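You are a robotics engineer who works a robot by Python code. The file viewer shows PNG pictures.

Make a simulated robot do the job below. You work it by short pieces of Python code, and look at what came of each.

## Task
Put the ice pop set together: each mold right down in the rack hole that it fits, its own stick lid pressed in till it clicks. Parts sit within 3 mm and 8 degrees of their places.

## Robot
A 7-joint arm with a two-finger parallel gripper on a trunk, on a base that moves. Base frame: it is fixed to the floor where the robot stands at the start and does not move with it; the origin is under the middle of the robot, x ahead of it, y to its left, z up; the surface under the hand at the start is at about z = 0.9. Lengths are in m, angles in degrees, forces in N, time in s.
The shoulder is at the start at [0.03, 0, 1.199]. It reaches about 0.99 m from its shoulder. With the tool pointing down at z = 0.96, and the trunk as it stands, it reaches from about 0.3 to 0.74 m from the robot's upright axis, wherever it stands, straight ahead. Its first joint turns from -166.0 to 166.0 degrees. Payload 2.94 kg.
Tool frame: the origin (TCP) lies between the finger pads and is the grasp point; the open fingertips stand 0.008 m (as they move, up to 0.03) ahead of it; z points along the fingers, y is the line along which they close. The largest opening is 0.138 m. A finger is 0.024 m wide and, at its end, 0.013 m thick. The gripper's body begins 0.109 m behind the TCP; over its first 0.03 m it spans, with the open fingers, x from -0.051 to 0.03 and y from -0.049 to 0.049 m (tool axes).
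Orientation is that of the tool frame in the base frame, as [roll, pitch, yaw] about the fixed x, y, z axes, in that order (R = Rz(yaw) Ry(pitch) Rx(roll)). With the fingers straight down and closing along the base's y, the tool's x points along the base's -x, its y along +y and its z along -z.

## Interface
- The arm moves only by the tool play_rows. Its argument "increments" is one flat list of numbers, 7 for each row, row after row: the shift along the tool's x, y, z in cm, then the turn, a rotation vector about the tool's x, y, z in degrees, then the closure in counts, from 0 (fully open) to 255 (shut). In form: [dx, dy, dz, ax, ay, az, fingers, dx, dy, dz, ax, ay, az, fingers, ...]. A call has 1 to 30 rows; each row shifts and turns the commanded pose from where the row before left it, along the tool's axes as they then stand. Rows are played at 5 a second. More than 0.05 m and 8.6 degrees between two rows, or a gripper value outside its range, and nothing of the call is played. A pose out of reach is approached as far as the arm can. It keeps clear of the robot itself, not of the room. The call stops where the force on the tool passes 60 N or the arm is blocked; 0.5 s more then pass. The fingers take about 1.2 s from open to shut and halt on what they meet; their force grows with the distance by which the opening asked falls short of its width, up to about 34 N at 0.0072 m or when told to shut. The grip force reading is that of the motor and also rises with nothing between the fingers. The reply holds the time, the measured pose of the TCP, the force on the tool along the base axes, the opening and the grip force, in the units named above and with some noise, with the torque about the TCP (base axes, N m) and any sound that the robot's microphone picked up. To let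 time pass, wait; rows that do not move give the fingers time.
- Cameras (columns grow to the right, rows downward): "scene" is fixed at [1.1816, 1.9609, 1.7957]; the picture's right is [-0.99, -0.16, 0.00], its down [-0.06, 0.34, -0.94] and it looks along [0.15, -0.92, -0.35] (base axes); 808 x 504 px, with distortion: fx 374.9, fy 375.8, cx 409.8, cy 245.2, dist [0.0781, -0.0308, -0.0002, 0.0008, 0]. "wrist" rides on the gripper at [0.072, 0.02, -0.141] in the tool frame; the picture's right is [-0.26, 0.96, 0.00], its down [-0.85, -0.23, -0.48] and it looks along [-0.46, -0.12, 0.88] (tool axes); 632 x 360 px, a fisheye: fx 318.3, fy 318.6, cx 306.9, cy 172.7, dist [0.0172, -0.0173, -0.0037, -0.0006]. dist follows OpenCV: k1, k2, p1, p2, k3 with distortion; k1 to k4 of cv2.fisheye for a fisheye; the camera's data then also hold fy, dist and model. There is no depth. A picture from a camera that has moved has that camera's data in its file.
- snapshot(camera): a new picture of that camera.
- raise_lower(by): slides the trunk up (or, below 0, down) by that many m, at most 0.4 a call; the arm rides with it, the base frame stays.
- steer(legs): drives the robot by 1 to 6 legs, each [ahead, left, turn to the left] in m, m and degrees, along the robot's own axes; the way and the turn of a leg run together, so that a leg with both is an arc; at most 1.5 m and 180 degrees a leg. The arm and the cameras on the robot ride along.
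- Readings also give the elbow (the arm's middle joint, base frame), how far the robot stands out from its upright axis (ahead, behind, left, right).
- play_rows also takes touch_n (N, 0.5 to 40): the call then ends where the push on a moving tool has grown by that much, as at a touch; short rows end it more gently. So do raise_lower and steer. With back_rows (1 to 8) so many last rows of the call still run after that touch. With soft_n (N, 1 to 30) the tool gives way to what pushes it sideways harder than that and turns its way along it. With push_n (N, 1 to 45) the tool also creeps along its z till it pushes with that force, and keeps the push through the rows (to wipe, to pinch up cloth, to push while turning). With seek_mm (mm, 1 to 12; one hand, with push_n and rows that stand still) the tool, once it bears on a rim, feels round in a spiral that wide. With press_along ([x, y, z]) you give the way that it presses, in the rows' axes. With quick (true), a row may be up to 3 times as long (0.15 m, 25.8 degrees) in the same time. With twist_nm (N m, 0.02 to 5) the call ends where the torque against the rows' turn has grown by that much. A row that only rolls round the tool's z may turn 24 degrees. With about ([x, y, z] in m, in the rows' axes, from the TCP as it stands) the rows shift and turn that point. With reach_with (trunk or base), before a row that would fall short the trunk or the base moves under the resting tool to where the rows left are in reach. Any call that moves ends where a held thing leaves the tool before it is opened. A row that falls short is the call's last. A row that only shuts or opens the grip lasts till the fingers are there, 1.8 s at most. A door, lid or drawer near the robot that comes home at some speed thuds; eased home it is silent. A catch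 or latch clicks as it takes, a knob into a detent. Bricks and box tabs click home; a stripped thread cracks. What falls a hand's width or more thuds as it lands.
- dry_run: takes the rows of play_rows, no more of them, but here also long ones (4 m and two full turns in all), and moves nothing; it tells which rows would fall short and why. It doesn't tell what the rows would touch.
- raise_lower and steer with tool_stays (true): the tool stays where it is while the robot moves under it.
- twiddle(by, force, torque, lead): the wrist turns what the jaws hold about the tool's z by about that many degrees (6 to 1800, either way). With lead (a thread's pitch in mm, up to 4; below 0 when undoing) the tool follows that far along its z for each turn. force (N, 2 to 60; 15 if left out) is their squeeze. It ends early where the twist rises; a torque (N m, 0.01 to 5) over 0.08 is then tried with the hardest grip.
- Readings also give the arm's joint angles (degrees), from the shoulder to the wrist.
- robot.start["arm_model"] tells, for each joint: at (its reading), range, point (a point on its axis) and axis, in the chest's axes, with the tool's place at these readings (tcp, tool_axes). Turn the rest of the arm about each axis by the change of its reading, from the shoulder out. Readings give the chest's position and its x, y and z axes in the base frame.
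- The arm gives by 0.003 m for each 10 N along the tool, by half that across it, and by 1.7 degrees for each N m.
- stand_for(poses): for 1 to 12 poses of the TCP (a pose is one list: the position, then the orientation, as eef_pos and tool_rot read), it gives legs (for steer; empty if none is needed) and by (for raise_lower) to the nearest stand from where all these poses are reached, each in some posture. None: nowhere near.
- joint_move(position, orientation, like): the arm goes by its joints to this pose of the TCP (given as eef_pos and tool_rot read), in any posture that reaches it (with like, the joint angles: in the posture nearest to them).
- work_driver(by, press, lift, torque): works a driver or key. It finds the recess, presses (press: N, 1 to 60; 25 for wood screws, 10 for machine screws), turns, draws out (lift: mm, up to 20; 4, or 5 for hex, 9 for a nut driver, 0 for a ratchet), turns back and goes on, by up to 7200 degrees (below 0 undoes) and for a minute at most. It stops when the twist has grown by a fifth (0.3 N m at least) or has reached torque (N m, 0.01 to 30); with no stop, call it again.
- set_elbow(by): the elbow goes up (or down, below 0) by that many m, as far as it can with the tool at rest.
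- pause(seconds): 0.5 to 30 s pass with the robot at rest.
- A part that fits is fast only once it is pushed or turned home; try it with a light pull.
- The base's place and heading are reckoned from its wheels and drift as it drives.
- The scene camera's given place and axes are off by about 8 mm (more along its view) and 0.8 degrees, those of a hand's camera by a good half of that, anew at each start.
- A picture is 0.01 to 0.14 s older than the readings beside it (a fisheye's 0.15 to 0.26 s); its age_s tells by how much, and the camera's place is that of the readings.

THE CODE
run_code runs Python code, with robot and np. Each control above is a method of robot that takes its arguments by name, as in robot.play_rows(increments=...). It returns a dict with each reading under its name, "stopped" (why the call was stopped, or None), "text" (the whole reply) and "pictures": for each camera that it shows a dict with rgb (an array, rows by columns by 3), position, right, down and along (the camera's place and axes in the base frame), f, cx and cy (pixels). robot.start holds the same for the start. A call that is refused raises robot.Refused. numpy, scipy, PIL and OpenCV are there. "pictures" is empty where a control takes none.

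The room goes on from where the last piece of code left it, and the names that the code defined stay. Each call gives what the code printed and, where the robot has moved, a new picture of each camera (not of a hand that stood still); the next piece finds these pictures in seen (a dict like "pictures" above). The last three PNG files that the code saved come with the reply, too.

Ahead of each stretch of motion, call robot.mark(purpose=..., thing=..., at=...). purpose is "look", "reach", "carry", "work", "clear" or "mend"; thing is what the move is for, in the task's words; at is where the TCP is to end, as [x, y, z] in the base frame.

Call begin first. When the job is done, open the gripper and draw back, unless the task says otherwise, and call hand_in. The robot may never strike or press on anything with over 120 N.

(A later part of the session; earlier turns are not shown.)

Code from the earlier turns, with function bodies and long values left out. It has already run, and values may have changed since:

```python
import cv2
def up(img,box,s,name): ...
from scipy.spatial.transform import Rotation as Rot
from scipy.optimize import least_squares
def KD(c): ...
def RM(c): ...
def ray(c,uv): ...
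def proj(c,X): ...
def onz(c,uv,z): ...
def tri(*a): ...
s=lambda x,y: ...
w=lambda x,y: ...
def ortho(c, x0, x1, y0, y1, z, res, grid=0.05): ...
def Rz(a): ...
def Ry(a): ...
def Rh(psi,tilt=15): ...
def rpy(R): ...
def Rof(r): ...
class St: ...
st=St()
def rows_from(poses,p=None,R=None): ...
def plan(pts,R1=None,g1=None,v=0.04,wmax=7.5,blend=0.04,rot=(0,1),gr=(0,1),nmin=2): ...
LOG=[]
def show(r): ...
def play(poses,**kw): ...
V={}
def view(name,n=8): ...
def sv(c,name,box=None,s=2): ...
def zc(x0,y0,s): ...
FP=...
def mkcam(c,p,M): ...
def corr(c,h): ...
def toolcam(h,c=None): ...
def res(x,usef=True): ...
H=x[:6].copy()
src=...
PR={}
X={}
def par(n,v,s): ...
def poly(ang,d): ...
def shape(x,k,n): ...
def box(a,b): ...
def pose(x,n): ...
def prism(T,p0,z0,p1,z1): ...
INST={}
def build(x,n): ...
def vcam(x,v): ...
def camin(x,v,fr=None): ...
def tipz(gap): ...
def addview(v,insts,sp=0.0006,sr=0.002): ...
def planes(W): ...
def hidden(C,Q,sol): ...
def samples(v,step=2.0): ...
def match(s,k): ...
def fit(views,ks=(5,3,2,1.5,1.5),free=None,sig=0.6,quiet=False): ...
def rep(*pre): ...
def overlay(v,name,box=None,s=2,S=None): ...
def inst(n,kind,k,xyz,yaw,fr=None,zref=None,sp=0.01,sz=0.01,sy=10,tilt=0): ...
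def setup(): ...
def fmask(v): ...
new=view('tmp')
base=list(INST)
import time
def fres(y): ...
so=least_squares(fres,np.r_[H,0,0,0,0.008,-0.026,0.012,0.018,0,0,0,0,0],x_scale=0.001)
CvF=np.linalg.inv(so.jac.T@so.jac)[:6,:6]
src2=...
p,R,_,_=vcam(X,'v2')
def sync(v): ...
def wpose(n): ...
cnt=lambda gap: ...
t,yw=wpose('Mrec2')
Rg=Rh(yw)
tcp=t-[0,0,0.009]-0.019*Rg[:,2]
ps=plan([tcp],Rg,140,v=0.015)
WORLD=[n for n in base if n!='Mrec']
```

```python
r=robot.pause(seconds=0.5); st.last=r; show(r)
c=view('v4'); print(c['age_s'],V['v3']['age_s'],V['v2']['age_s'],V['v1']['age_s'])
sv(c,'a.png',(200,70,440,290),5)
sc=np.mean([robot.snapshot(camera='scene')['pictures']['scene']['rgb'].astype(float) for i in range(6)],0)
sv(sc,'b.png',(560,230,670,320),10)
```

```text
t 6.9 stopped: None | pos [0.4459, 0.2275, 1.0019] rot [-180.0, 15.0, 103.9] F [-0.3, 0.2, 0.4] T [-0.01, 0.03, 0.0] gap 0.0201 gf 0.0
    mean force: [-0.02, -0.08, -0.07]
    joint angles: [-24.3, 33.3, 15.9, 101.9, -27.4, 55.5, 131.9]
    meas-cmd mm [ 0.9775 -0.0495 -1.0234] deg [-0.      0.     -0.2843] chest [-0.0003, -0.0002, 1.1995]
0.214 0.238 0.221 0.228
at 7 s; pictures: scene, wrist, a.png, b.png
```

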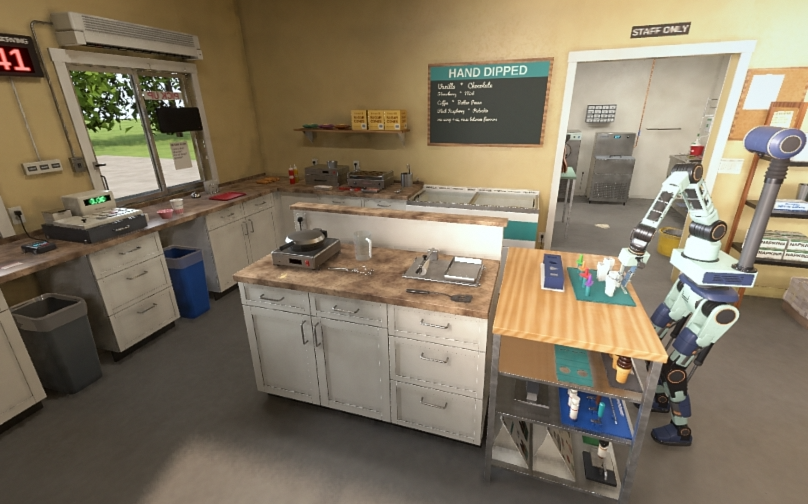

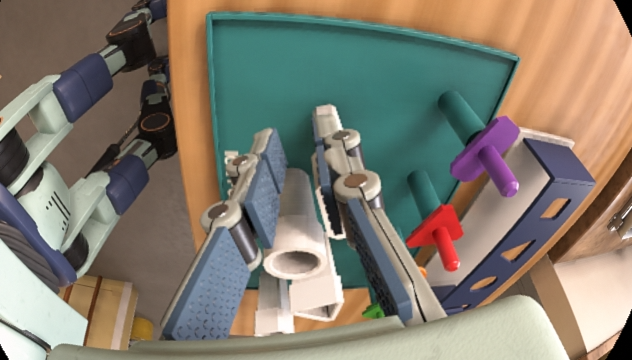

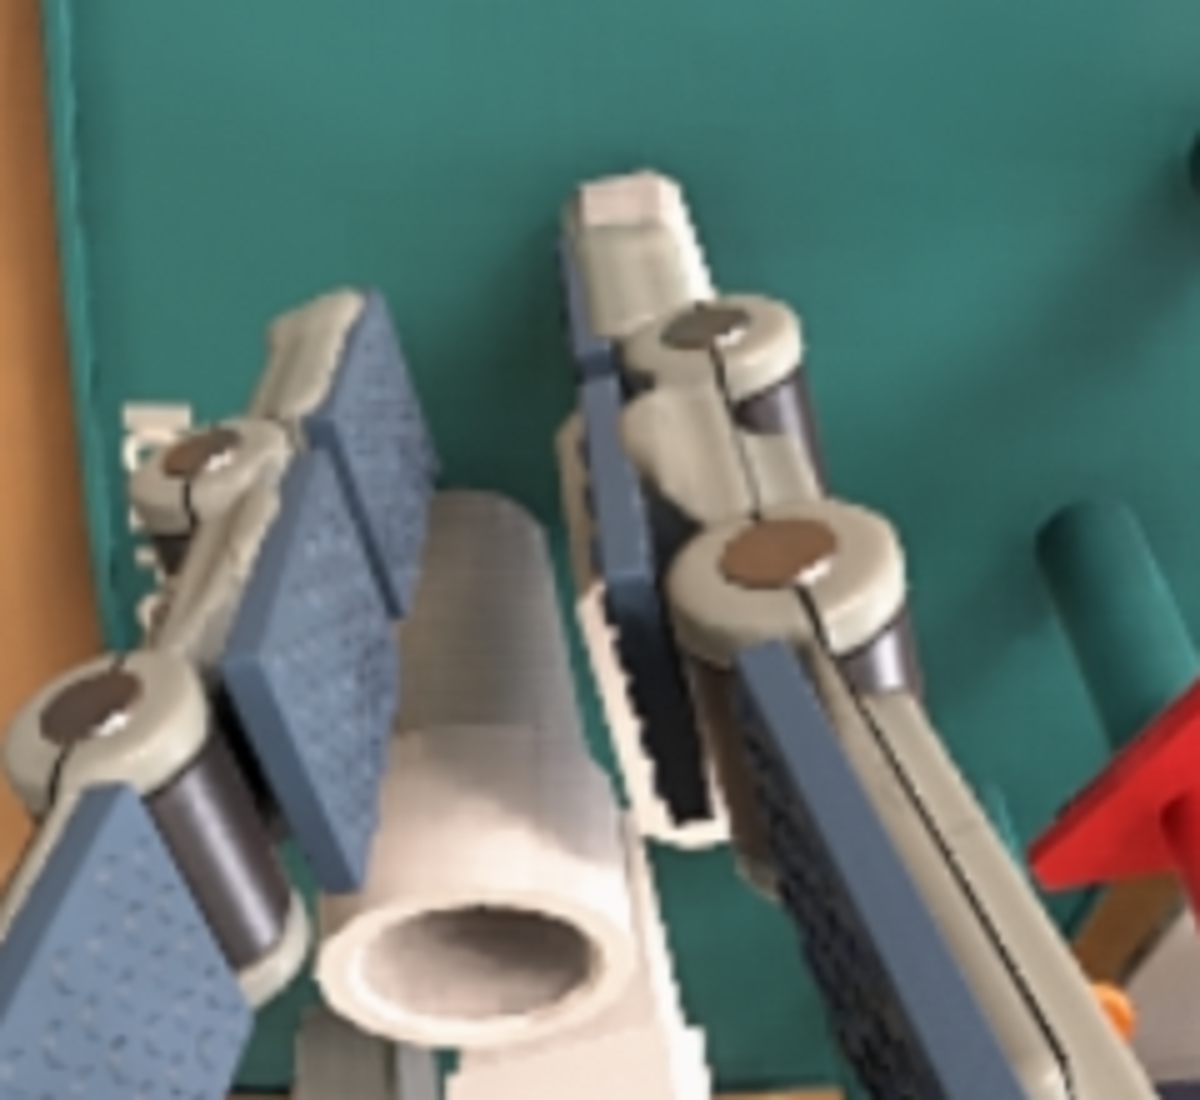

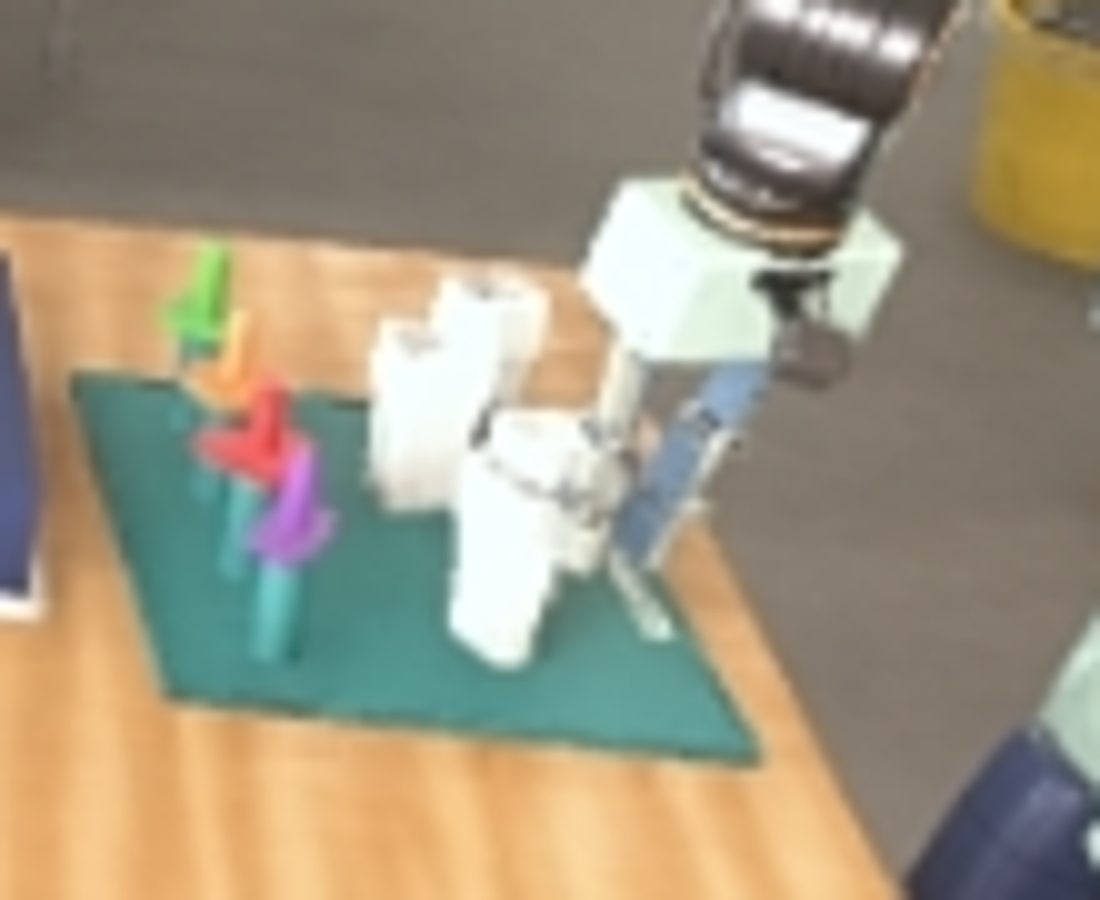

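```python
V['v3']['gap']=0.036
cm=camin(X,'v3'); e1=onz(cm,[(343,237)],X['zm'])[0]; e2=onz(cm,[(324,104.5)],X['zm']-X['rec.h'])[0]; print(e1,e2)
d=(e1-e2)[:2]; d/=np.linalg.norm(d); ce=e2[:2]+d*0.0215; print(ce,np.degrees(np.arctan2(d[1],d[0])))
inst('Mrec3','mold','rec',(*ce,0),-76,zref='zm',sz=1e-4)
addview('v3',WORLD+['Mrec3']); addview('v4',WORLD+['Mrec3'],sp=0.002,sr=0.006)
fit(['v3','v4'],ks=(5,4,3,2,2),free=lambda n:n.startswith(('v3','v4','Mrec3')))
fit(list(V),ks=(2,1.5)); rep('H.','z','Mrec3','Mrnd'); overlay('v3','a.png',(200,70,440,290),4)
p,R,_,_=vcam(X,'v4'); print(Rz(76)@(wpose('Mrec3')[0]-p))
```

```text
[0.4755 0.1511 0.9937] [0.4701 0.203  0.9069]
[0.4723 0.1816] -84.11756366627517
v3 961 med|r| 0.16 dp [ 0.  -0.4 -0.2] dr [-0.05  0.06  0.  ]
v4 787 med|r| 0.13 dp [-0.  -0.4 -0. ] dr [-0.01  0.05  0.02]
v0 831 med|r| 0.16 dp [-0.3 -0.  -0.2] dr [ 0.01 -0.08  0.06]
v1 892 med|r| 0.17 dp [ 0.3 -0.5 -0.4] dr [ 0.1  -0.16 -0.13]
v2 950 med|r| 0.13 dp [-0.   0.9  0.7] dr [-0.11  0.11  0.06]
v3 951 med|r| 0.13 dp [-0.  -0.4 -0.2] dr [-0.04  0.06  0.01]
v4 780 med|r| 0.11 dp [-0.  -0.4 -0. ] dr [-0.01  0.04  0.02]
H. p0=3.40(0.67) r0=-0.39(0.07) p1=0.72(0.76) r1=0.29(0.13) p2=5.60(1.26) r2=-0.19(0.14)
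z m=993.74(1.37) l=973.04(1.41)
Mrec3 .x=473.56(0.57) .y=180.96(0.76) .z=0.00(0.10) .yaw=-78.59(0.32)
Mrnd .x=441.11(0.59) .y=120.22(0.72) .z=-0.04(0.09) .yaw=0.00(0.01)
[ 0.0522  0.016  -0.0088]
at 7 s; pictures: a.png
```

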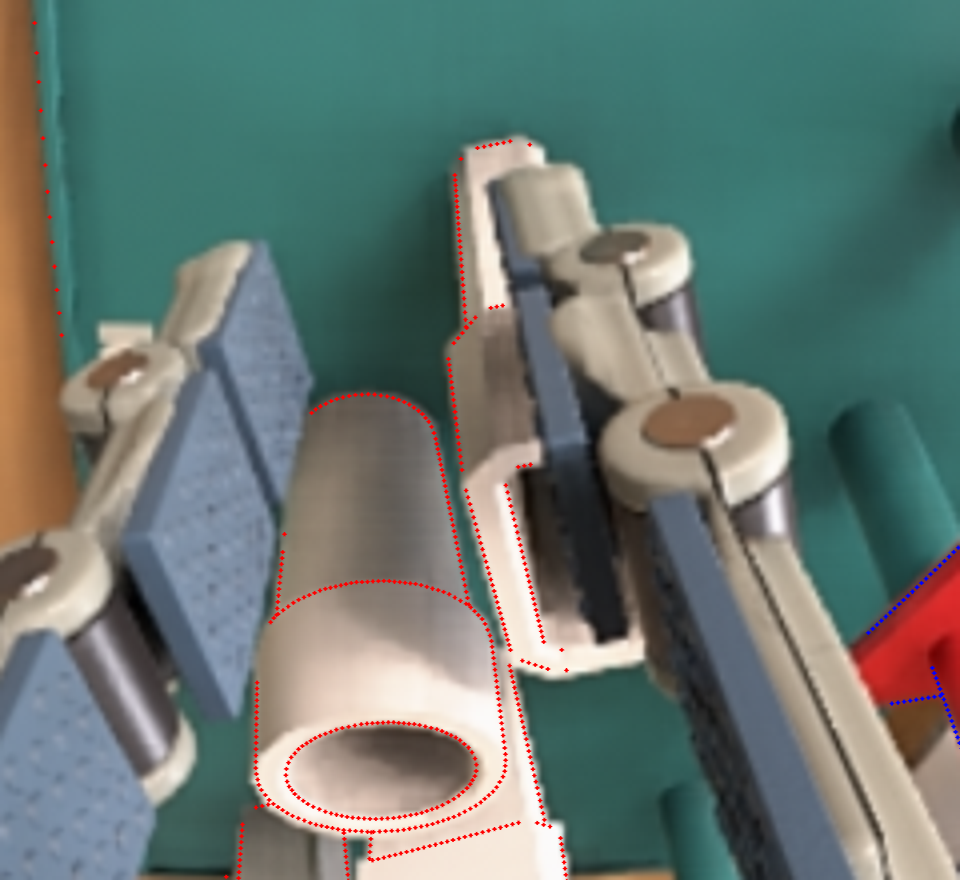

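```python
for v_ in('v1','v2'):
    for i in range(3): PR[v_+'.p%d'%i]=(0,0.001)
def still(ps,n=1): return ps+[ps[-1]]*n
def look(v,insts,new=(),ks=(5,3,2),glob=True):
    view(v); addview(v,insts)
    fit([v],ks=ks,free=lambda n:n.startswith((v+'.',)+tuple(q+'.' for q in new)),quiet=True)
    if glob: fit(list(V),ks=(2,1.5),quiet=True)
    o={}
    for s in V[v]['S']: o.setdefault(s['n'],[]).append((s['w']>.3)&(abs(s['r'])<.6))
    print(v,'dp',np.array([X[v+'.p%d'%i] for i in range(3)]).round(4)*1e3,'dr',np.degrees([X[v+'.r%d'%i] for i in range(3)]).round(2),{n:'%d/%d'%(np.concatenate(q).sum(),len(np.concatenate(q))) for n,q in o.items()})
    p,R,_,_=vcam(X,v); print('  est-cmd mm',(p-st.p)*1e3,Rot.from_matrix(R@st.R.T).as_rotvec(degrees=True))
sync('v4'); t,yw=wpose('Mrec3'); Rg=Rh(yw); tcp=t-[0,0,0.009]-0.019*Rg[:,2]
robot.mark(purpose='mend',thing='oblong mold',at=list(tcp))
r=play(still(plan([st.p-0.04*st.R[:,2],tcp-0.035*Rg[:,2]],Rg,135,v=0.025,blend=0.015,gr=(0.1,0.9))))
look('v5',WORLD+['Mrec3']); rep('H.','z','Mrec3'); overlay('v5','a.png')
```

```text
t 8.3 stopped: None | pos [0.4699, 0.1946, 1.0359] rot [179.9, 15.0, 101.7] F [-0.9, 0.1, 0.6] T [-0.02, -0.02, 0.06] gap 0.0653 gf 0.1
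    joint angles: [-20.3, 30.5, 14.8, 99.7, -25.1, 58.9, 126.5]
    joints allow a turn about the tool's z of: [110.0, -330.0]
    meas-cmd mm [-0.8923 -0.0596 -1.0046] deg [ 0.0194 -0.0946  0.3118] chest [-0.0003, -0.0002, 1.1995]
v5 dp [0.1 1.2 0.2] dr [0.04 0.07 0.01] {'Mrnd': '99/160', 'Mtri': '109/143', 'Msq': '74/97', 'Lrec': '103/109', 'Lrnd': '21/22', 'Lsq': '26/31', 'rack': '266/272', 'mat': '38/43', 'tab': '67/69', 'Mrec3': '167/202'}
  est-cmd mm [-1.3467  1.202  -0.4816] [0.0638 0.0351 0.2843]
H. p0=3.46(0.66) r0=-0.39(0.06) p1=0.68(0.76) r1=0.23(0.12) p2=5.41(1.26) r2=-0.13(0.13)
z m=993.68(1.37) l=973.10(1.40)
Mrec3 .x=473.38(0.55) .y=180.44(0.70) .z=0.01(0.10) .yaw=-78.88(0.23)
at 8 s; pictures: scene, wrist, a.png
```

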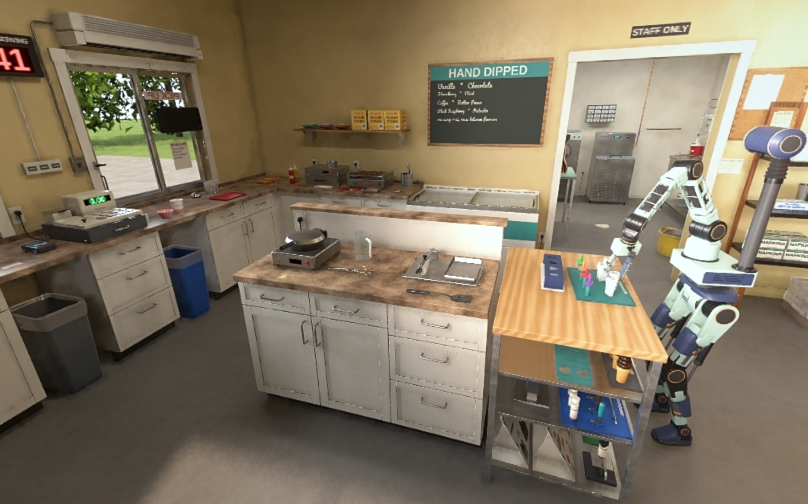

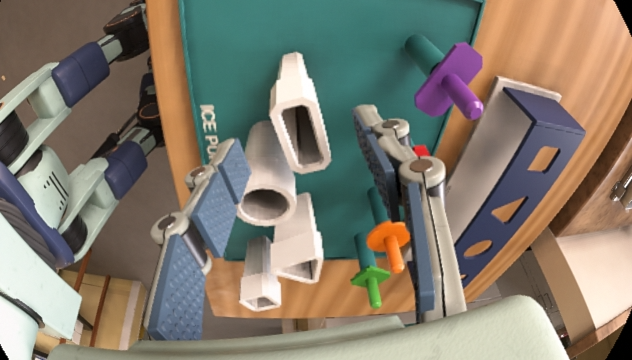

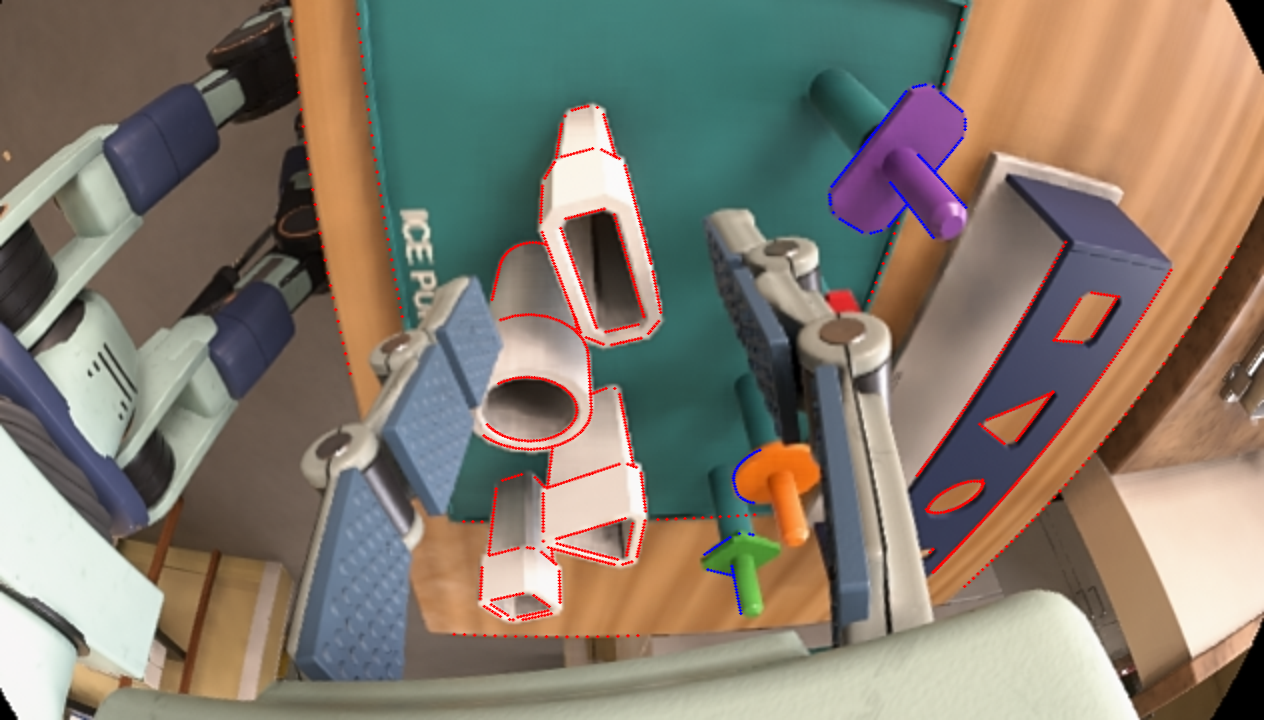

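```python
def frac(v,n):
    q=np.concatenate([(s['w']>.3)&(abs(s['r'])<.8) for s in V[v]['S'] if s['n']==n]); return q.mean()
sync('v5'); t,yw=wpose('Mrec3'); Rg=Rh(yw); tcp=t-[0,0,0.009]-0.019*Rg[:,2]
robot.mark(purpose='reach',thing='oblong mold',at=list(tcp))
r=play(plan([tcp],Rg,160,v=0.015))
look('v6',WORLD+['Mrec3'],glob=False)
if frac('v6','Mrec3')>0.5:
    r=play(still([(st.p,st.R,cnt(0.0278-0.009))]))
    inst('Hrec','mold','rec',Rz(-yw)@(t-tcp),0,fr=Rh(0),sp=0.003,sz=0.003,sy=1,tilt=1.5)
    look('v7',WORLD+['Hrec'],['Hrec']); rep('H.','z','Hrec','rec.'); overlay('v7','a.png')
```

```text
t 9.5 stopped: None | pos [0.4738, 0.1833, 1.0018] rot [180.0, 15.1, 101.2] F [-0.1, 0.0, -0.1] T [0.0, 0.0, 0.01] gap 0.0532 gf 0.1
    joint angles: [-20.2, 33.4, 13.2, 101.2, -26.5, 54.6, 127.5]
    joints allow a turn about the tool's z of: [110.0, -330.0]
    meas-cmd mm [ 1.3677 -1.968  -1.2413] deg [-0.0981 -0.0194  0.0849] chest [-0.0002, -0.0002, 1.1995]
v6 dp [-0.4  0.7  2.5] dr [-0.01  0.05 -0.02] {'Mrnd': '64/104', 'Mtri': '123/158', 'Msq': '52/67', 'Lrec': '121/133', 'Ltri': '48/51', 'Lsq': '3/6', 'rack': '295/313', 'mat': '37/38', 'tab': '45/50', 'Mrec3': '205/242'}
  est-cmd mm [ 1.1909 -1.2483  2.0436] [-0.0583  0.0548  0.095 ]
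t 10.6 stopped: None | pos [0.4739, 0.1834, 1.0017] rot [-179.9, 15.2, 100.7] F [0.9, 0.2, -0.4] T [-0.01, 0.02, 0.02] gap 0.0283 gf 33.4
    mean force: [0.18, 0.09, 0.14]
    joint angles: [-20.3, 33.5, 13.1, 101.1, -26.3, 54.8, 127.9]
    joints allow a turn about the tool's z of: [110.0, -330.0]
    meas-cmd mm [ 1.4677 -1.868  -1.3413] deg [-0.2147  0.057  -0.4412] chest [-0.0003, -0.0002, 1.1995]
v7 dp [ 0.5 -0.5 -0.5] dr [0.06 0.   0.03] {'Mrnd': '32/53', 'Mtri': '111/152', 'Msq': '15/20', 'Lrec': '131/138', 'Ltri': '66/104', 'Lrnd': '13/16', 'rack': '316/347', 'mat': '45/46', 'tab': '53/56', 'Hrec': '135/166'}
  est-cmd mm [ 1.8143 -2.1066 -1.1046] [-0.0726  0.0241 -0.4152]
H. p0=3.63(0.62) r0=-0.38(0.05) p1=0.57(0.71) r1=0.21(0.12) p2=5.38(1.16) r2=-0.13(0.13)
z m=992.72(1.22) l=971.99(1.25)
Hrec .x=2.77(0.63) .y=0.58(0.48) .z=-8.84(1.20) .yaw=-0.80(0.26) .rx=-0.61(0.10) .ry=0.19(0.16)
rec. out.a=29.84(0.17) out.b=13.80(0.07) out.c=7.38(0.21) body.a=24.26(1.45) body.b=10.77(0.28) body.c=2.91(1.45) bot.a=20.60(0.38) bot.b=8.54(0.11) bot.c=3.33(0.27) lid.a=28.83(0.12) lid.b=13.41(0.11) lid.c=5.69(0.13) hole.a=26.64(1.07) hole.b=10.71(0.50) hole.c=3.00(2.00) in.a=23.25(0.12) in.b=8.12(0.07) in.c=1.00(2.00) h=88.36(0.76) hx=0.26(0.86) hy=-116.22(1.46)
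at 11 s; pictures: scene, wrist, a.png
```

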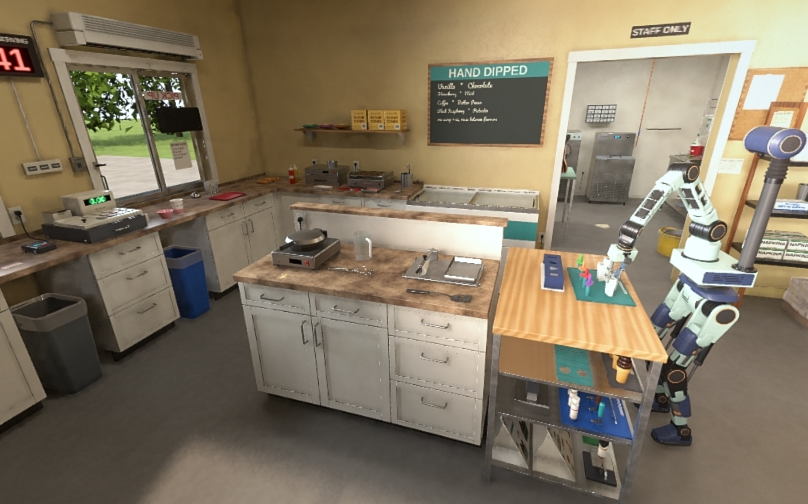

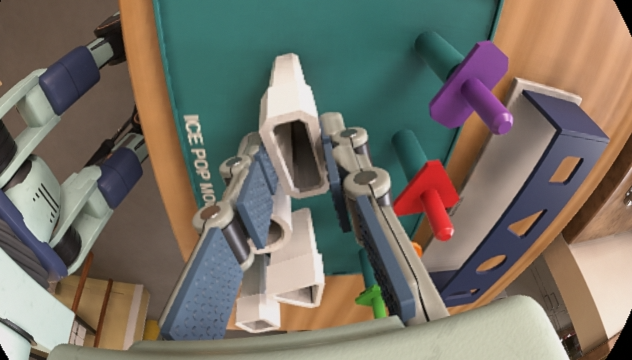

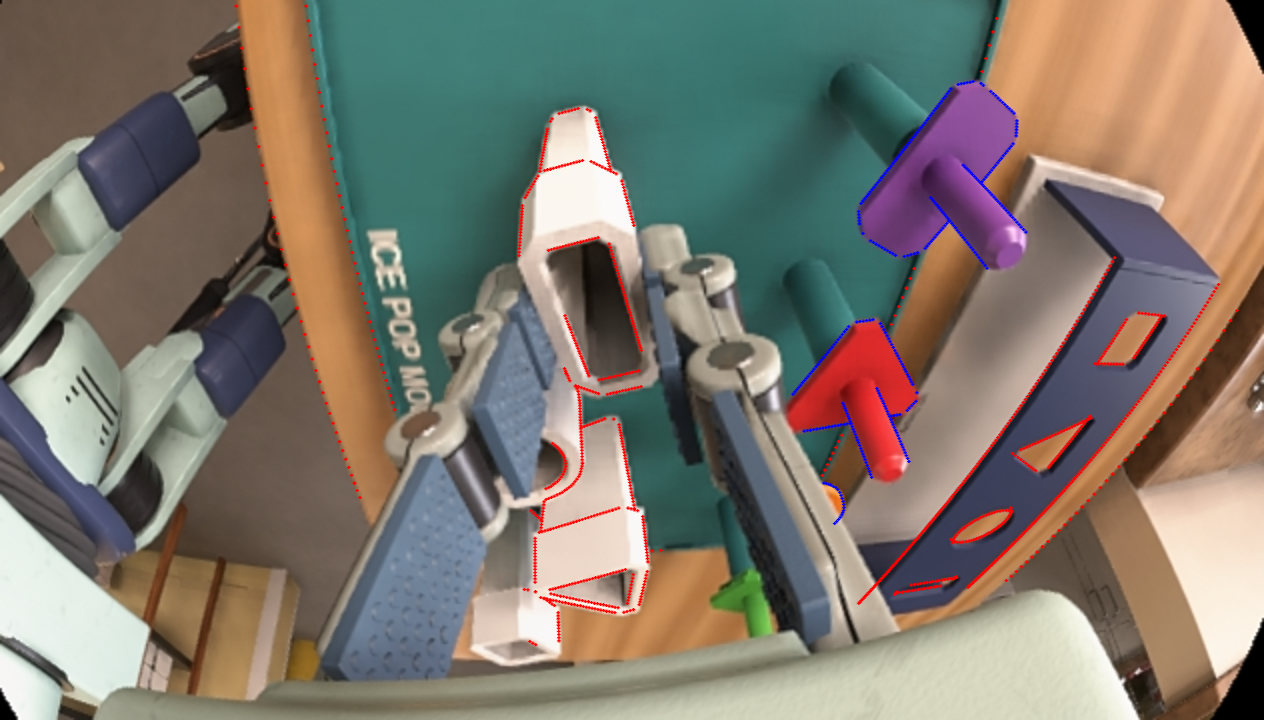

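```python
def loosen(v,sp=0.003,sr=0.004):
    for i in range(3): PR[v+'.p%d'%i]=(0,sp); PR[v+'.r%d'%i]=(0,sr)
loosen('v6'); loosen('v1',0.0015,0.003); loosen('v2',0.0015,0.002)
fit(list(V),ks=(1.5,),quiet=True); rep('z','Hrec','rack')
def holepose(k):
    R,t=pose(X,'rack'); return t+R@[X[k+'.hx'],X[k+'.hy'],0],np.degrees(X['rack.yaw'])
def toolfor(n,t,yaw):
    Ro,to=pose(X,n); fr=INST[n][2]; R=Rz(yaw)@Ro.T@fr; return np.array(t)-R@fr.T@to,R
h,hy=holepose('rec'); pt,Rt=toolfor('Hrec',h+[0,0,X['rec.h']+0.014],hy); pe,_=toolfor('Hrec',h+[0,0,X['hc']],hy)
print(h,pt,rpy(Rt))
sync('v7')
ps=still(plan([[*st.p[:2],1.135],[*pt[:2],1.135],pt],Rt,blend=[0.06,0.045],rot=(0.15,0.85)),2)
print(len(ps),robot.dry_run(increments=rows_from(ps))['text'])
robot.mark(purpose='carry',thing='oblong mold',at=list(pe))
r=play(ps)
look('v8',WORLD+['Hrec']); rep('H.','z','Hrec','rack','rec.'); overlay('v8','a.png')
```

```text
z m=993.42(1.24) l=972.76(1.27)
Hrec .x=2.78(0.64) .y=0.54(0.49) .z=-8.74(1.20) .yaw=-0.79(0.26) .rx=-0.62(0.11) .ry=0.20(0.16)
rack .x=698.66(1.13) .y=0.93(1.90) .z=968.82(1.29) .yaw=-9.47(0.18) .a=45.24(0.35) .b=160.50(1.61) .t=4.67(0.23)
[ 0.6798 -0.1135  0.9688] [ 0.677  -0.1137  1.0796] [179.3541  15.196  171.1542]
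18 every row is in reach
t 14.3 stopped: None | pos [0.6782, -0.1112, 1.0795] rot [179.0, 15.2, 171.3] F [0.4, 0.6, -0.4] T [-0.01, -0.03, 0.0] gap 0.0283 gf 33.1
    mean force: [0.37, 0.1, -0.49]
    joint angles: [25.6, 41.4, 24.9, 75.5, -19.5, 51.7, 10.1]
    joints allow a turn about the tool's z of: [200.0, -200.0]
    meas-cmd mm [ 1.2377  2.5052 -0.109 ] deg [ 0.3371 -0.056   0.2386] chest [-0.0003, -0.0001, 1.1995]
v8 dp [-0.2  0.  -0.3] dr [ 0.   -0.05  0.11] {'rack': '434/471', 'tab': '90/90', 'Hrec': '123/164'}
  est-cmd mm [ 0.4674  2.3255 -0.1326] [ 0.3732 -0.1197  0.4055]
H. p0=3.53(0.48) r0=-0.41(0.05) p1=0.52(0.71) r1=0.26(0.07) p2=5.32(0.99) r2=-0.24(0.08)
z m=993.65(1.18) l=972.85(1.21)
Hrec .x=2.67(0.50) .y=0.63(0.42) .z=-8.63(1.15) .yaw=-0.67(0.18) .rx=-0.64(0.09) .ry=0.29(0.15)
rack .x=699.22(0.56) .y=0.77(0.60) .z=968.93(1.20) .yaw=-9.31(0.10) .a=44.86(0.14) .b=160.14(0.35) .t=4.82(0.19)
rec. out.a=29.90(0.15) out.b=13.77(0.07) out.c=7.45(0.19) body.a=24.36(1.44) body.b=10.76(0.27) body.c=2.81(1.44) bot.a=20.46(0.37) bot.b=8.52(0.11) bot.c=3.33(0.26) lid.a=28.79(0.10) lid.b=13.37(0.11) lid.c=5.69(0.13) hole.a=26.79(0.43) hole.b=10.95(0.33) hole.c=3.16(0.73) in.a=23.16(0.11) in.b=8.09(0.07) in.c=1.00(2.00) h=88.27(0.72) hx=0.28(0.42) hy=-115.90(0.38)
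at 14 s; pictures: scene, wrist, a.png
```

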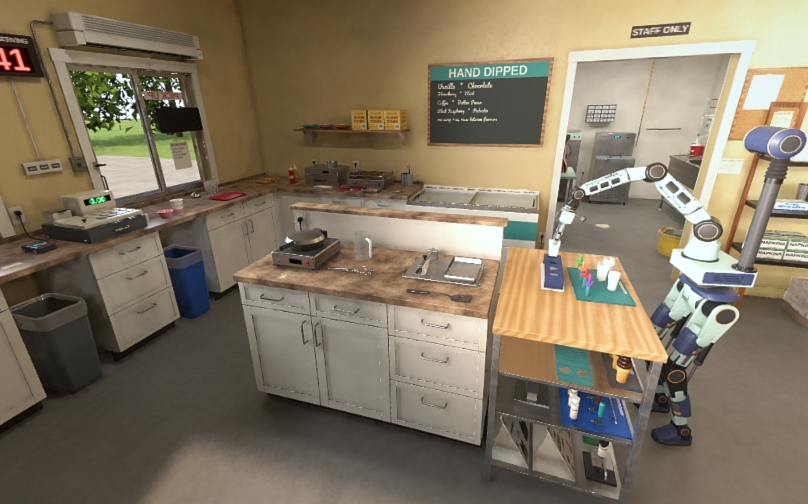

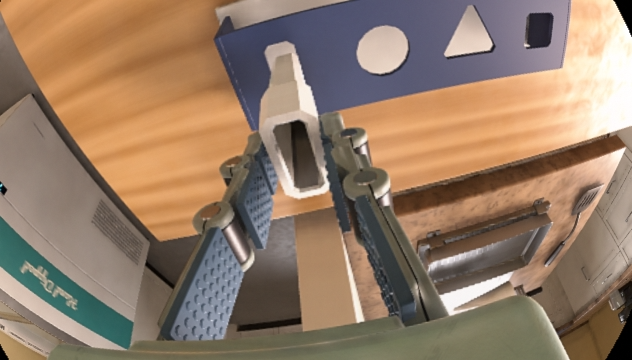

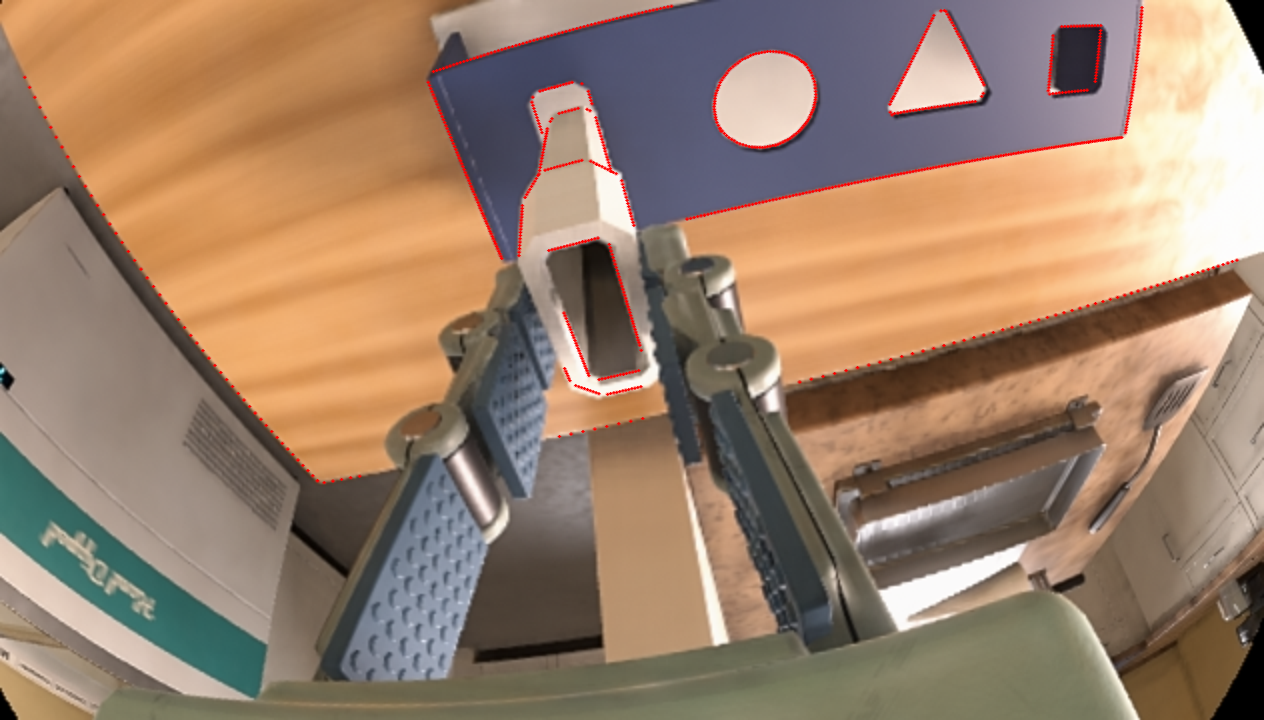

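```python
pp,PRr=V['v2']['cp'].copy(),V['v2']['cR'].copy()
for a_,b_ in(('v2','v4'),('v4','v5'),('v5','v7'),('v7','v8')):
    p,R,_,_=vcam(X,a_); pp=pp+PRr@R.T@(V[b_]['cp']-p); PRr=PRr@R.T@V[b_]['cR']; p,R,_,_=vcam(X,b_)
    print(b_,(p-pp)*1e3,Rot.from_matrix(R@PRr.T).as_rotvec(degrees=True))
st.R=PRr
def sync(v): st.p=vcam(X,v)[0]
sync('v8'); h,hy=holepose('rec'); pe,Rt=toolfor('Hrec',h+[0,0,X['hc']],hy); print(pe,st.p)
ps=plan([[*pe[:2],st.p[2]-0.012],pe-[0,0,0.004]],Rt,v=0.006,blend=0.004,rot=(0,0.2))
r=play(ps,touch_n=5)
look('v9',WORLD+['Hrec']); print('off seat mm',(vcam(X,'v9')[0]-pe)*1e3); overlay('v9','a.png')
```

```text
v4 [-0.3278 -0.5286 -0.695 ] [-0.0749  0.0271 -0.2031]
v5 [-1.8282  0.7128 -1.064 ] [-0.0015  0.0437  0.058 ]
v7 [-0.1197 -1.2024 -1.5664] [-0.0675  0.0592 -0.3792]
v8 [-1.5344 -0.1346 -1.5604] [ 0.3059 -0.0595  0.0264]
[ 0.678  -0.114   1.0056] [ 0.6774 -0.1114  1.0795]
t 18.5 stopped: stopped in row 15: the force on the tool changed by as much as was asked; the commanded pose now lies on the row's line, as far along as the tool got | pos [0.678, -0.1148, 1.0051] rot [179.4, 15.3, 170.9] F [0.7, -0.1, 0.5] T [0.02, 0.0, 0.03] gap 0.0283 gf 33.4
    joint angles: [24.0, 46.1, 21.7, 79.3, -21.5, 43.0, 12.2]
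    joints allow a turn about the tool's z of: [210.0, -210.0]
    stopped in row 15: the force on the tool changed by as much as was asked; the commanded pose now lies on the row's line, as far along as the tool got
    meas-cmd mm [0. 0. 0.] deg [0. 0. 0.] chest [-0.0003, -0.0002, 1.1994]
v9 dp [-0.3 -0.1  0.4] dr [ 0.03 -0.06 -0.02] {'rack': '557/622', 'tab': '78/79', 'Hrec': '110/129'}
  est-cmd mm [-0.3394  0.344   1.5106] [-0.0545 -0.002   0.0986]
off seat mm [-0.2944 -0.4936  1.0293]
at 18 s; pictures: scene, wrist, a.png
```

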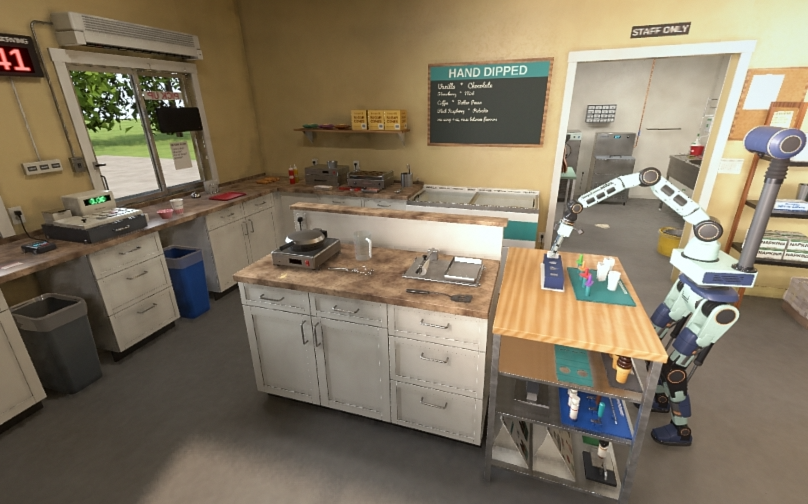

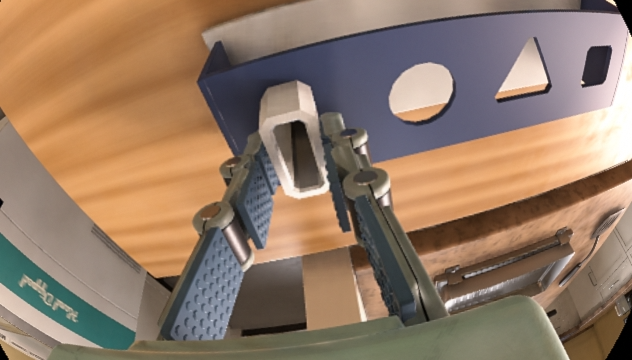

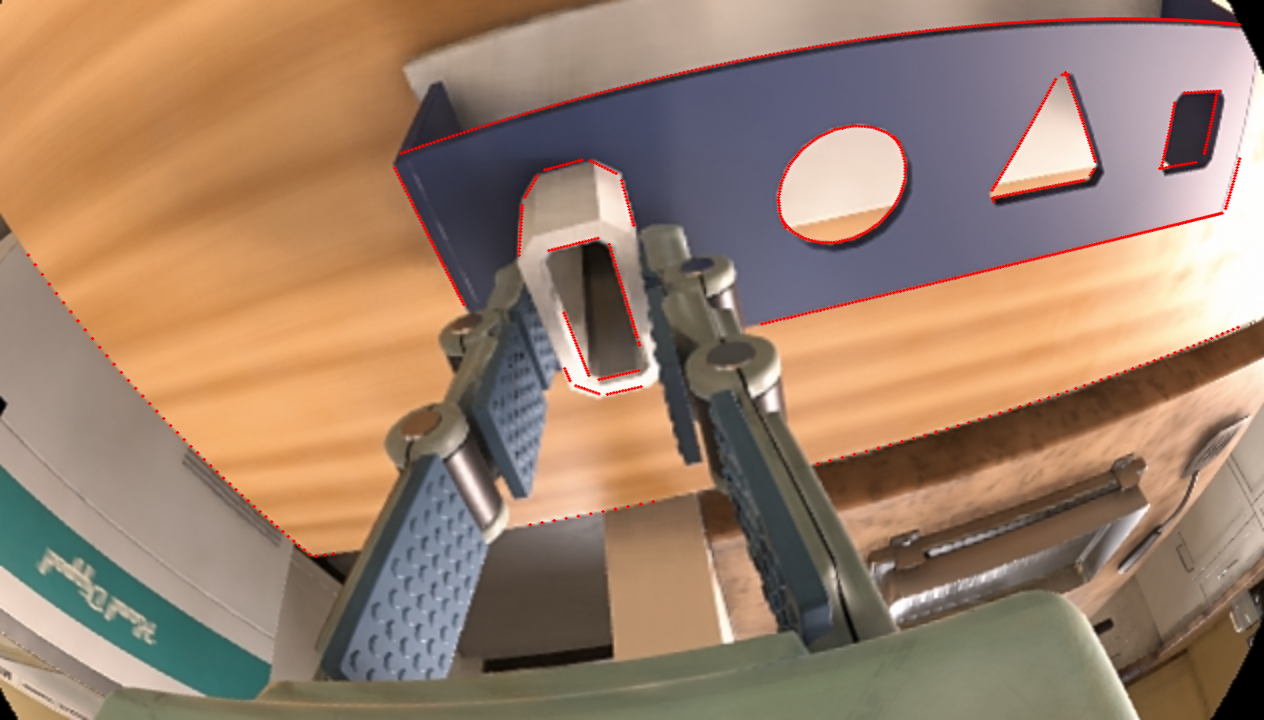

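```python
import re
def play(poses,**kw):
    r=robot.play_rows(increments=rows_from(poses),**kw); st.p,st.R,st.g=poses[-1]
    if r['stopped'] or 'push_n' in kw:
        m=re.search(r'row (\d+)',r['stopped'] or ''); q=poses[int(m.group(1))-1] if m else poses[-1]
        st.p=np.array(r['eef_pos']); st.R=q[1]; st.g=q[2]
    st.last=r; LOG.append(r); show(r); return r
def show(r):
    print('t',r.get('clock'),'| pos',r['eef_pos'],'rot',r['tool_rot'],'F',r['contact_force'],'T',r['wrist_torque'],'gap',r['finger_gap'],'gf',r['finger_force'],'chest z',r['chest position'][2])
    known=('clock','eef_pos','tool_rot','contact_force','wrist_torque','finger_gap','finger_force','elbow','trunk travel','robot x','stands out','chest','joints allow')
    for l in r['text'].split('\n'):
        if not l.startswith(known): print('   ',l)
st.R=Rt; sync('v9')
def placed(k):
    h,hy=holepose(k); inst('R'+k,'mold',k,h+[0,0,X['hc']],hy,sp=0.002,sz=0.003,sy=2,tilt=1); WORLD.append('R'+k)
placed('rec')
t,yw=wpose('Msq'); Rg=Rh(yw); tcp=t-[0,0,0.009]-0.019*Rg[:,2]; pre=tcp-0.04*Rg[:,2]; print(t,yw)
robot.mark(purpose='clear',thing='oblong mold',at=[*st.p[:2],1.075])
r=play([(st.p,st.R,cnt(0.044))])
ps=still(plan([[*st.p[:2],1.08],tcp-0.08*Rg[:,2],pre],Rg,cnt(0.075),blend=[0.04,0.035],rot=(0.15,0.9),gr=(0.1,0.7)),2)
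print(len(ps),robot.dry_run(increments=rows_from(ps))['text'])
robot.mark(purpose='reach',thing='square mold',at=list(tcp))
r=play(ps)
look('v10',WORLD); rep('H.','z','Msq','sq.'); overlay('v10','a.png')
```

```text
[ 0.4082 -0.0587  0.9936] 20.49442235287982
t 19.0 | pos [0.6779, -0.1147, 1.0048] rot [179.4, 15.3, 170.9] F [-0.2, -0.1, 0.7] T [0.02, 0.02, -0.04] gap 0.0441 gf 0.1 chest z 1.1995
    mean force: [-0.44, -0.18, 0.46]
    joint angles: [24.0, 46.1, 21.7, 79.3, -21.5, 42.9, 12.3]
14 every row is in reach
t 22.1 | pos [0.3958, -0.0642, 1.0396] rot [179.6, 15.2, -160.0] F [0.6, 0.1, 0.4] T [0.02, 0.03, 0.01] gap 0.0748 gf 0.0 chest z 1.1995
    mean force: [-0.15, 0.06, -0.29]
    joint angles: [60.4, 7.5, 45.9, 136.2, 8.1, 26.5, -42.4]
v10 dp [-0.2  0.   0.6] dr [ 0.   -0.08  0.06] {'Mrnd': '113/211', 'Mtri': '72/92', 'Msq': '149/202', 'Lrec': '14/41', 'Lrnd': '47/87', 'Lsq': '56/72', 'rack': '214/219', 'mat': '91/113', 'tab': '129/131', 'Rrec': '35/71'}
  est-cmd mm [ 1.1551  0.1898 -1.4465] [ 0.3872 -0.0571 -0.3717]
H. p0=3.57(0.42) r0=-0.44(0.04) p1=0.40(0.67) r1=0.28(0.06) p2=5.37(0.87) r2=-0.26(0.06)
z m=993.47(1.04) l=972.93(1.05)
Msq .x=408.25(0.45) .y=-58.74(0.46) .z=-0.00(0.08) .yaw=20.73(0.31)
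sq. out.a=20.41(0.09) out.c=5.74(0.27) body.a=16.58(0.37) body.c=3.51(1.06) bot.a=14.09(0.26) bot.c=3.92(0.74) lid.a=19.64(0.22) lid.c=4.82(1.17) hole.a=17.91(0.09) hole.c=2.00(2.00) in.a=14.56(0.09) in.c=0.98(2.00) h=87.61(0.54) hx=0.10(0.10) hy=117.37(0.21)
at 22 s; pictures: scene, wrist, a.png
```

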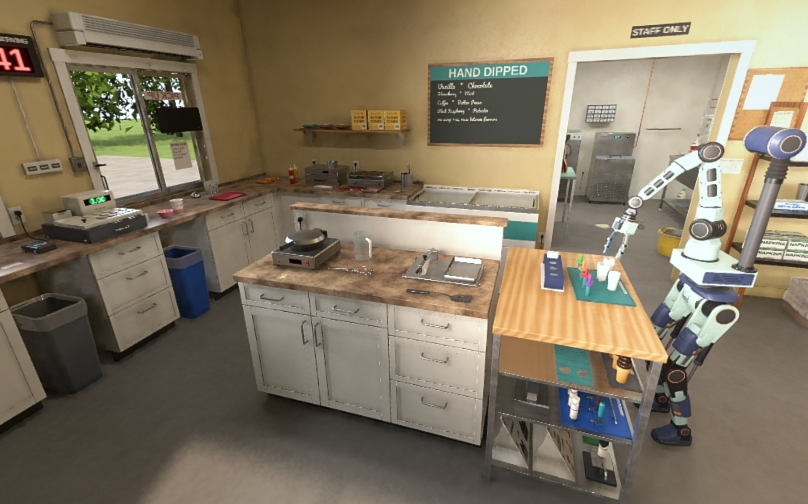

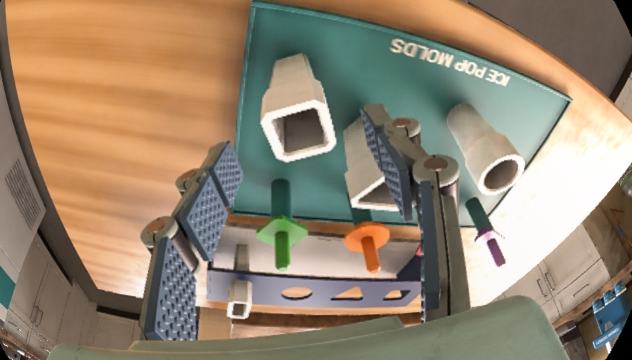

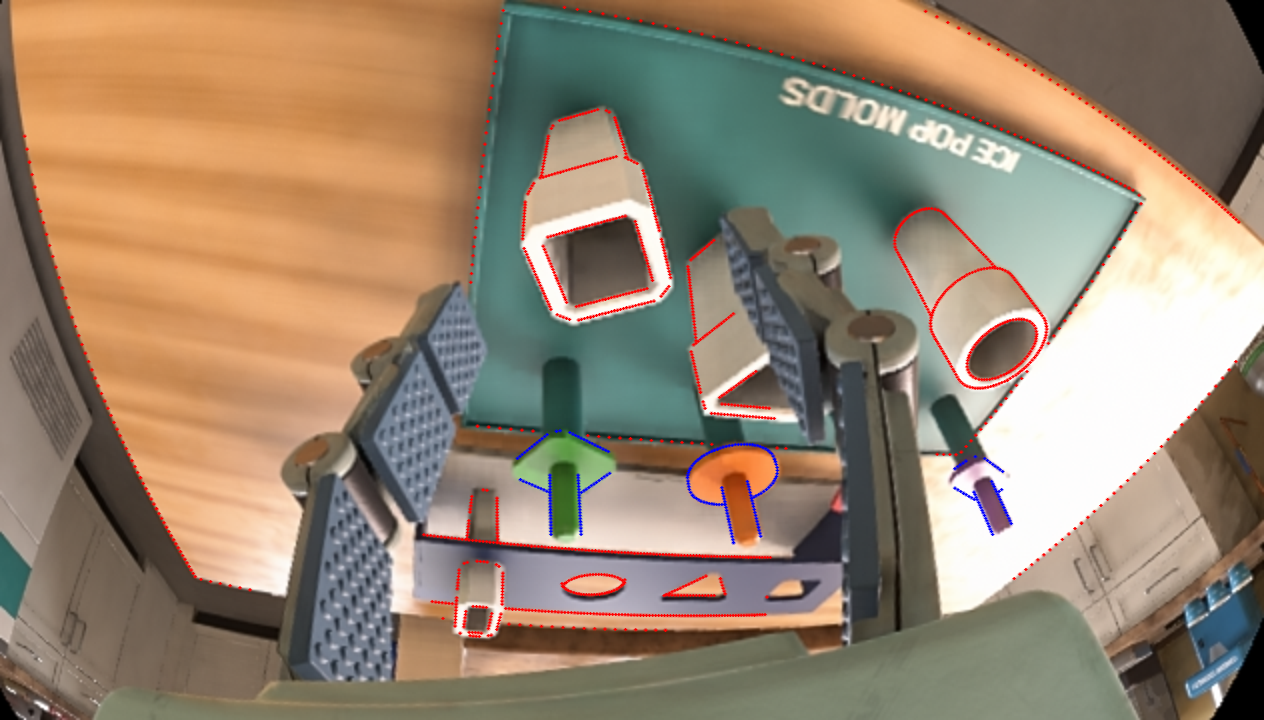

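```python
NAME={'rec':'oblong','sq':'square','tri':'triangular','rnd':'round'}
nv=lambda:'v%d'%len(V)
def grasp_mold(k,psi,width,side=0.0):
    n='M'+k; sync(list(V)[-1]); t,yw=wpose(n); Rg=Rh(psi); tcp=t-[0,0,0.009]-0.019*Rg[:,2]+side*Rg[:,1]
    robot.mark(purpose='reach',thing=NAME[k]+' mold',at=list(tcp))
    play(still(plan([tcp],Rg,cnt(width+0.02),v=0.015)))
    v=nv(); look(v,WORLD,glob=False); loosen(v,0.001,0.002)
    if frac(v,n)<0.5: print('NOT THERE'); overlay(v,'a.png'); return False
    p=vcam(X,v)[0]
    play(still([(st.p,st.R,cnt(width-0.009))]))
    inst('H'+k,'mold',k,Rz(-psi)@(t-p),(yw-psi) if k!='rnd' else 0,fr=Rh(0),sp=0.002,sz=0.001,sy=2,tilt=1.5); WORLD.remove(n)
    v=nv(); look(v,WORLD+['H'+k],['H'+k]); rep('H'+k); overlay(v,'a.png'); return True
grasp_mold('sq',wpose('Msq')[1],0.0408)
```

```text
t 23.6 | pos [0.4054, -0.0603, 1.0029] rot [-179.9, 15.0, -159.3] F [-0.2, 0.5, 0.1] T [0.03, 0.01, 0.01] gap 0.0603 gf 0.1 chest z 1.1995
    joint angles: [51.8, 14.7, 39.2, 136.5, -2.1, 19.5, -33.3]
v11 dp [-0.1  0.3 -0.2] dr [ 0.02 -0.02  0.03] {'Mrnd': '73/233', 'Mtri': '47/59', 'Msq': '158/254', 'Lrec': '16/42', 'Ltri': '10/22', 'Lrnd': '18/42', 'Lsq': '72/82', 'rack': '96/99', 'mat': '83/118', 'tab': '95/99', 'Rrec': '11/33'}
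  est-cmd mm [0.623  0.3527 0.22  ] [-0.0722 -0.0135 -0.0426]
t 24.9 | pos [0.4055, -0.0603, 1.0029] rot [-179.9, 15.0, -159.3] F [-0.5, 0.0, 0.6] T [0.0, 0.01, 0.0] gap 0.0414 gf 33.6 chest z 1.1995
    mean force: [-0.21, 0.09, -0.1]
    joint angles: [51.8, 14.7, 39.2, 136.6, -2.1, 19.5, -33.3]
v12 dp [-0.3 -0.2 -0.1] dr [ 0.03 -0.   -0.  ] {'Mrnd': '78/234', 'Mtri': '46/63', 'Lrec': '23/43', 'Ltri': '47/57', 'Lrnd': '5/5', 'Lsq': '67/82', 'rack': '74/77', 'mat': '96/118', 'tab': '100/101', 'Hsq': '124/187'}
  est-cmd mm [ 0.5778 -0.1964  0.4114] [-0.0649 -0.0077 -0.0718]
Hsq .x=2.77(0.40) .y=0.47(0.32) .z=-8.37(0.72) .yaw=0.70(0.35) .rx=0.03(0.12) .ry=-0.46(0.13)
at 25 s; pictures: scene, wrist, a.png
```

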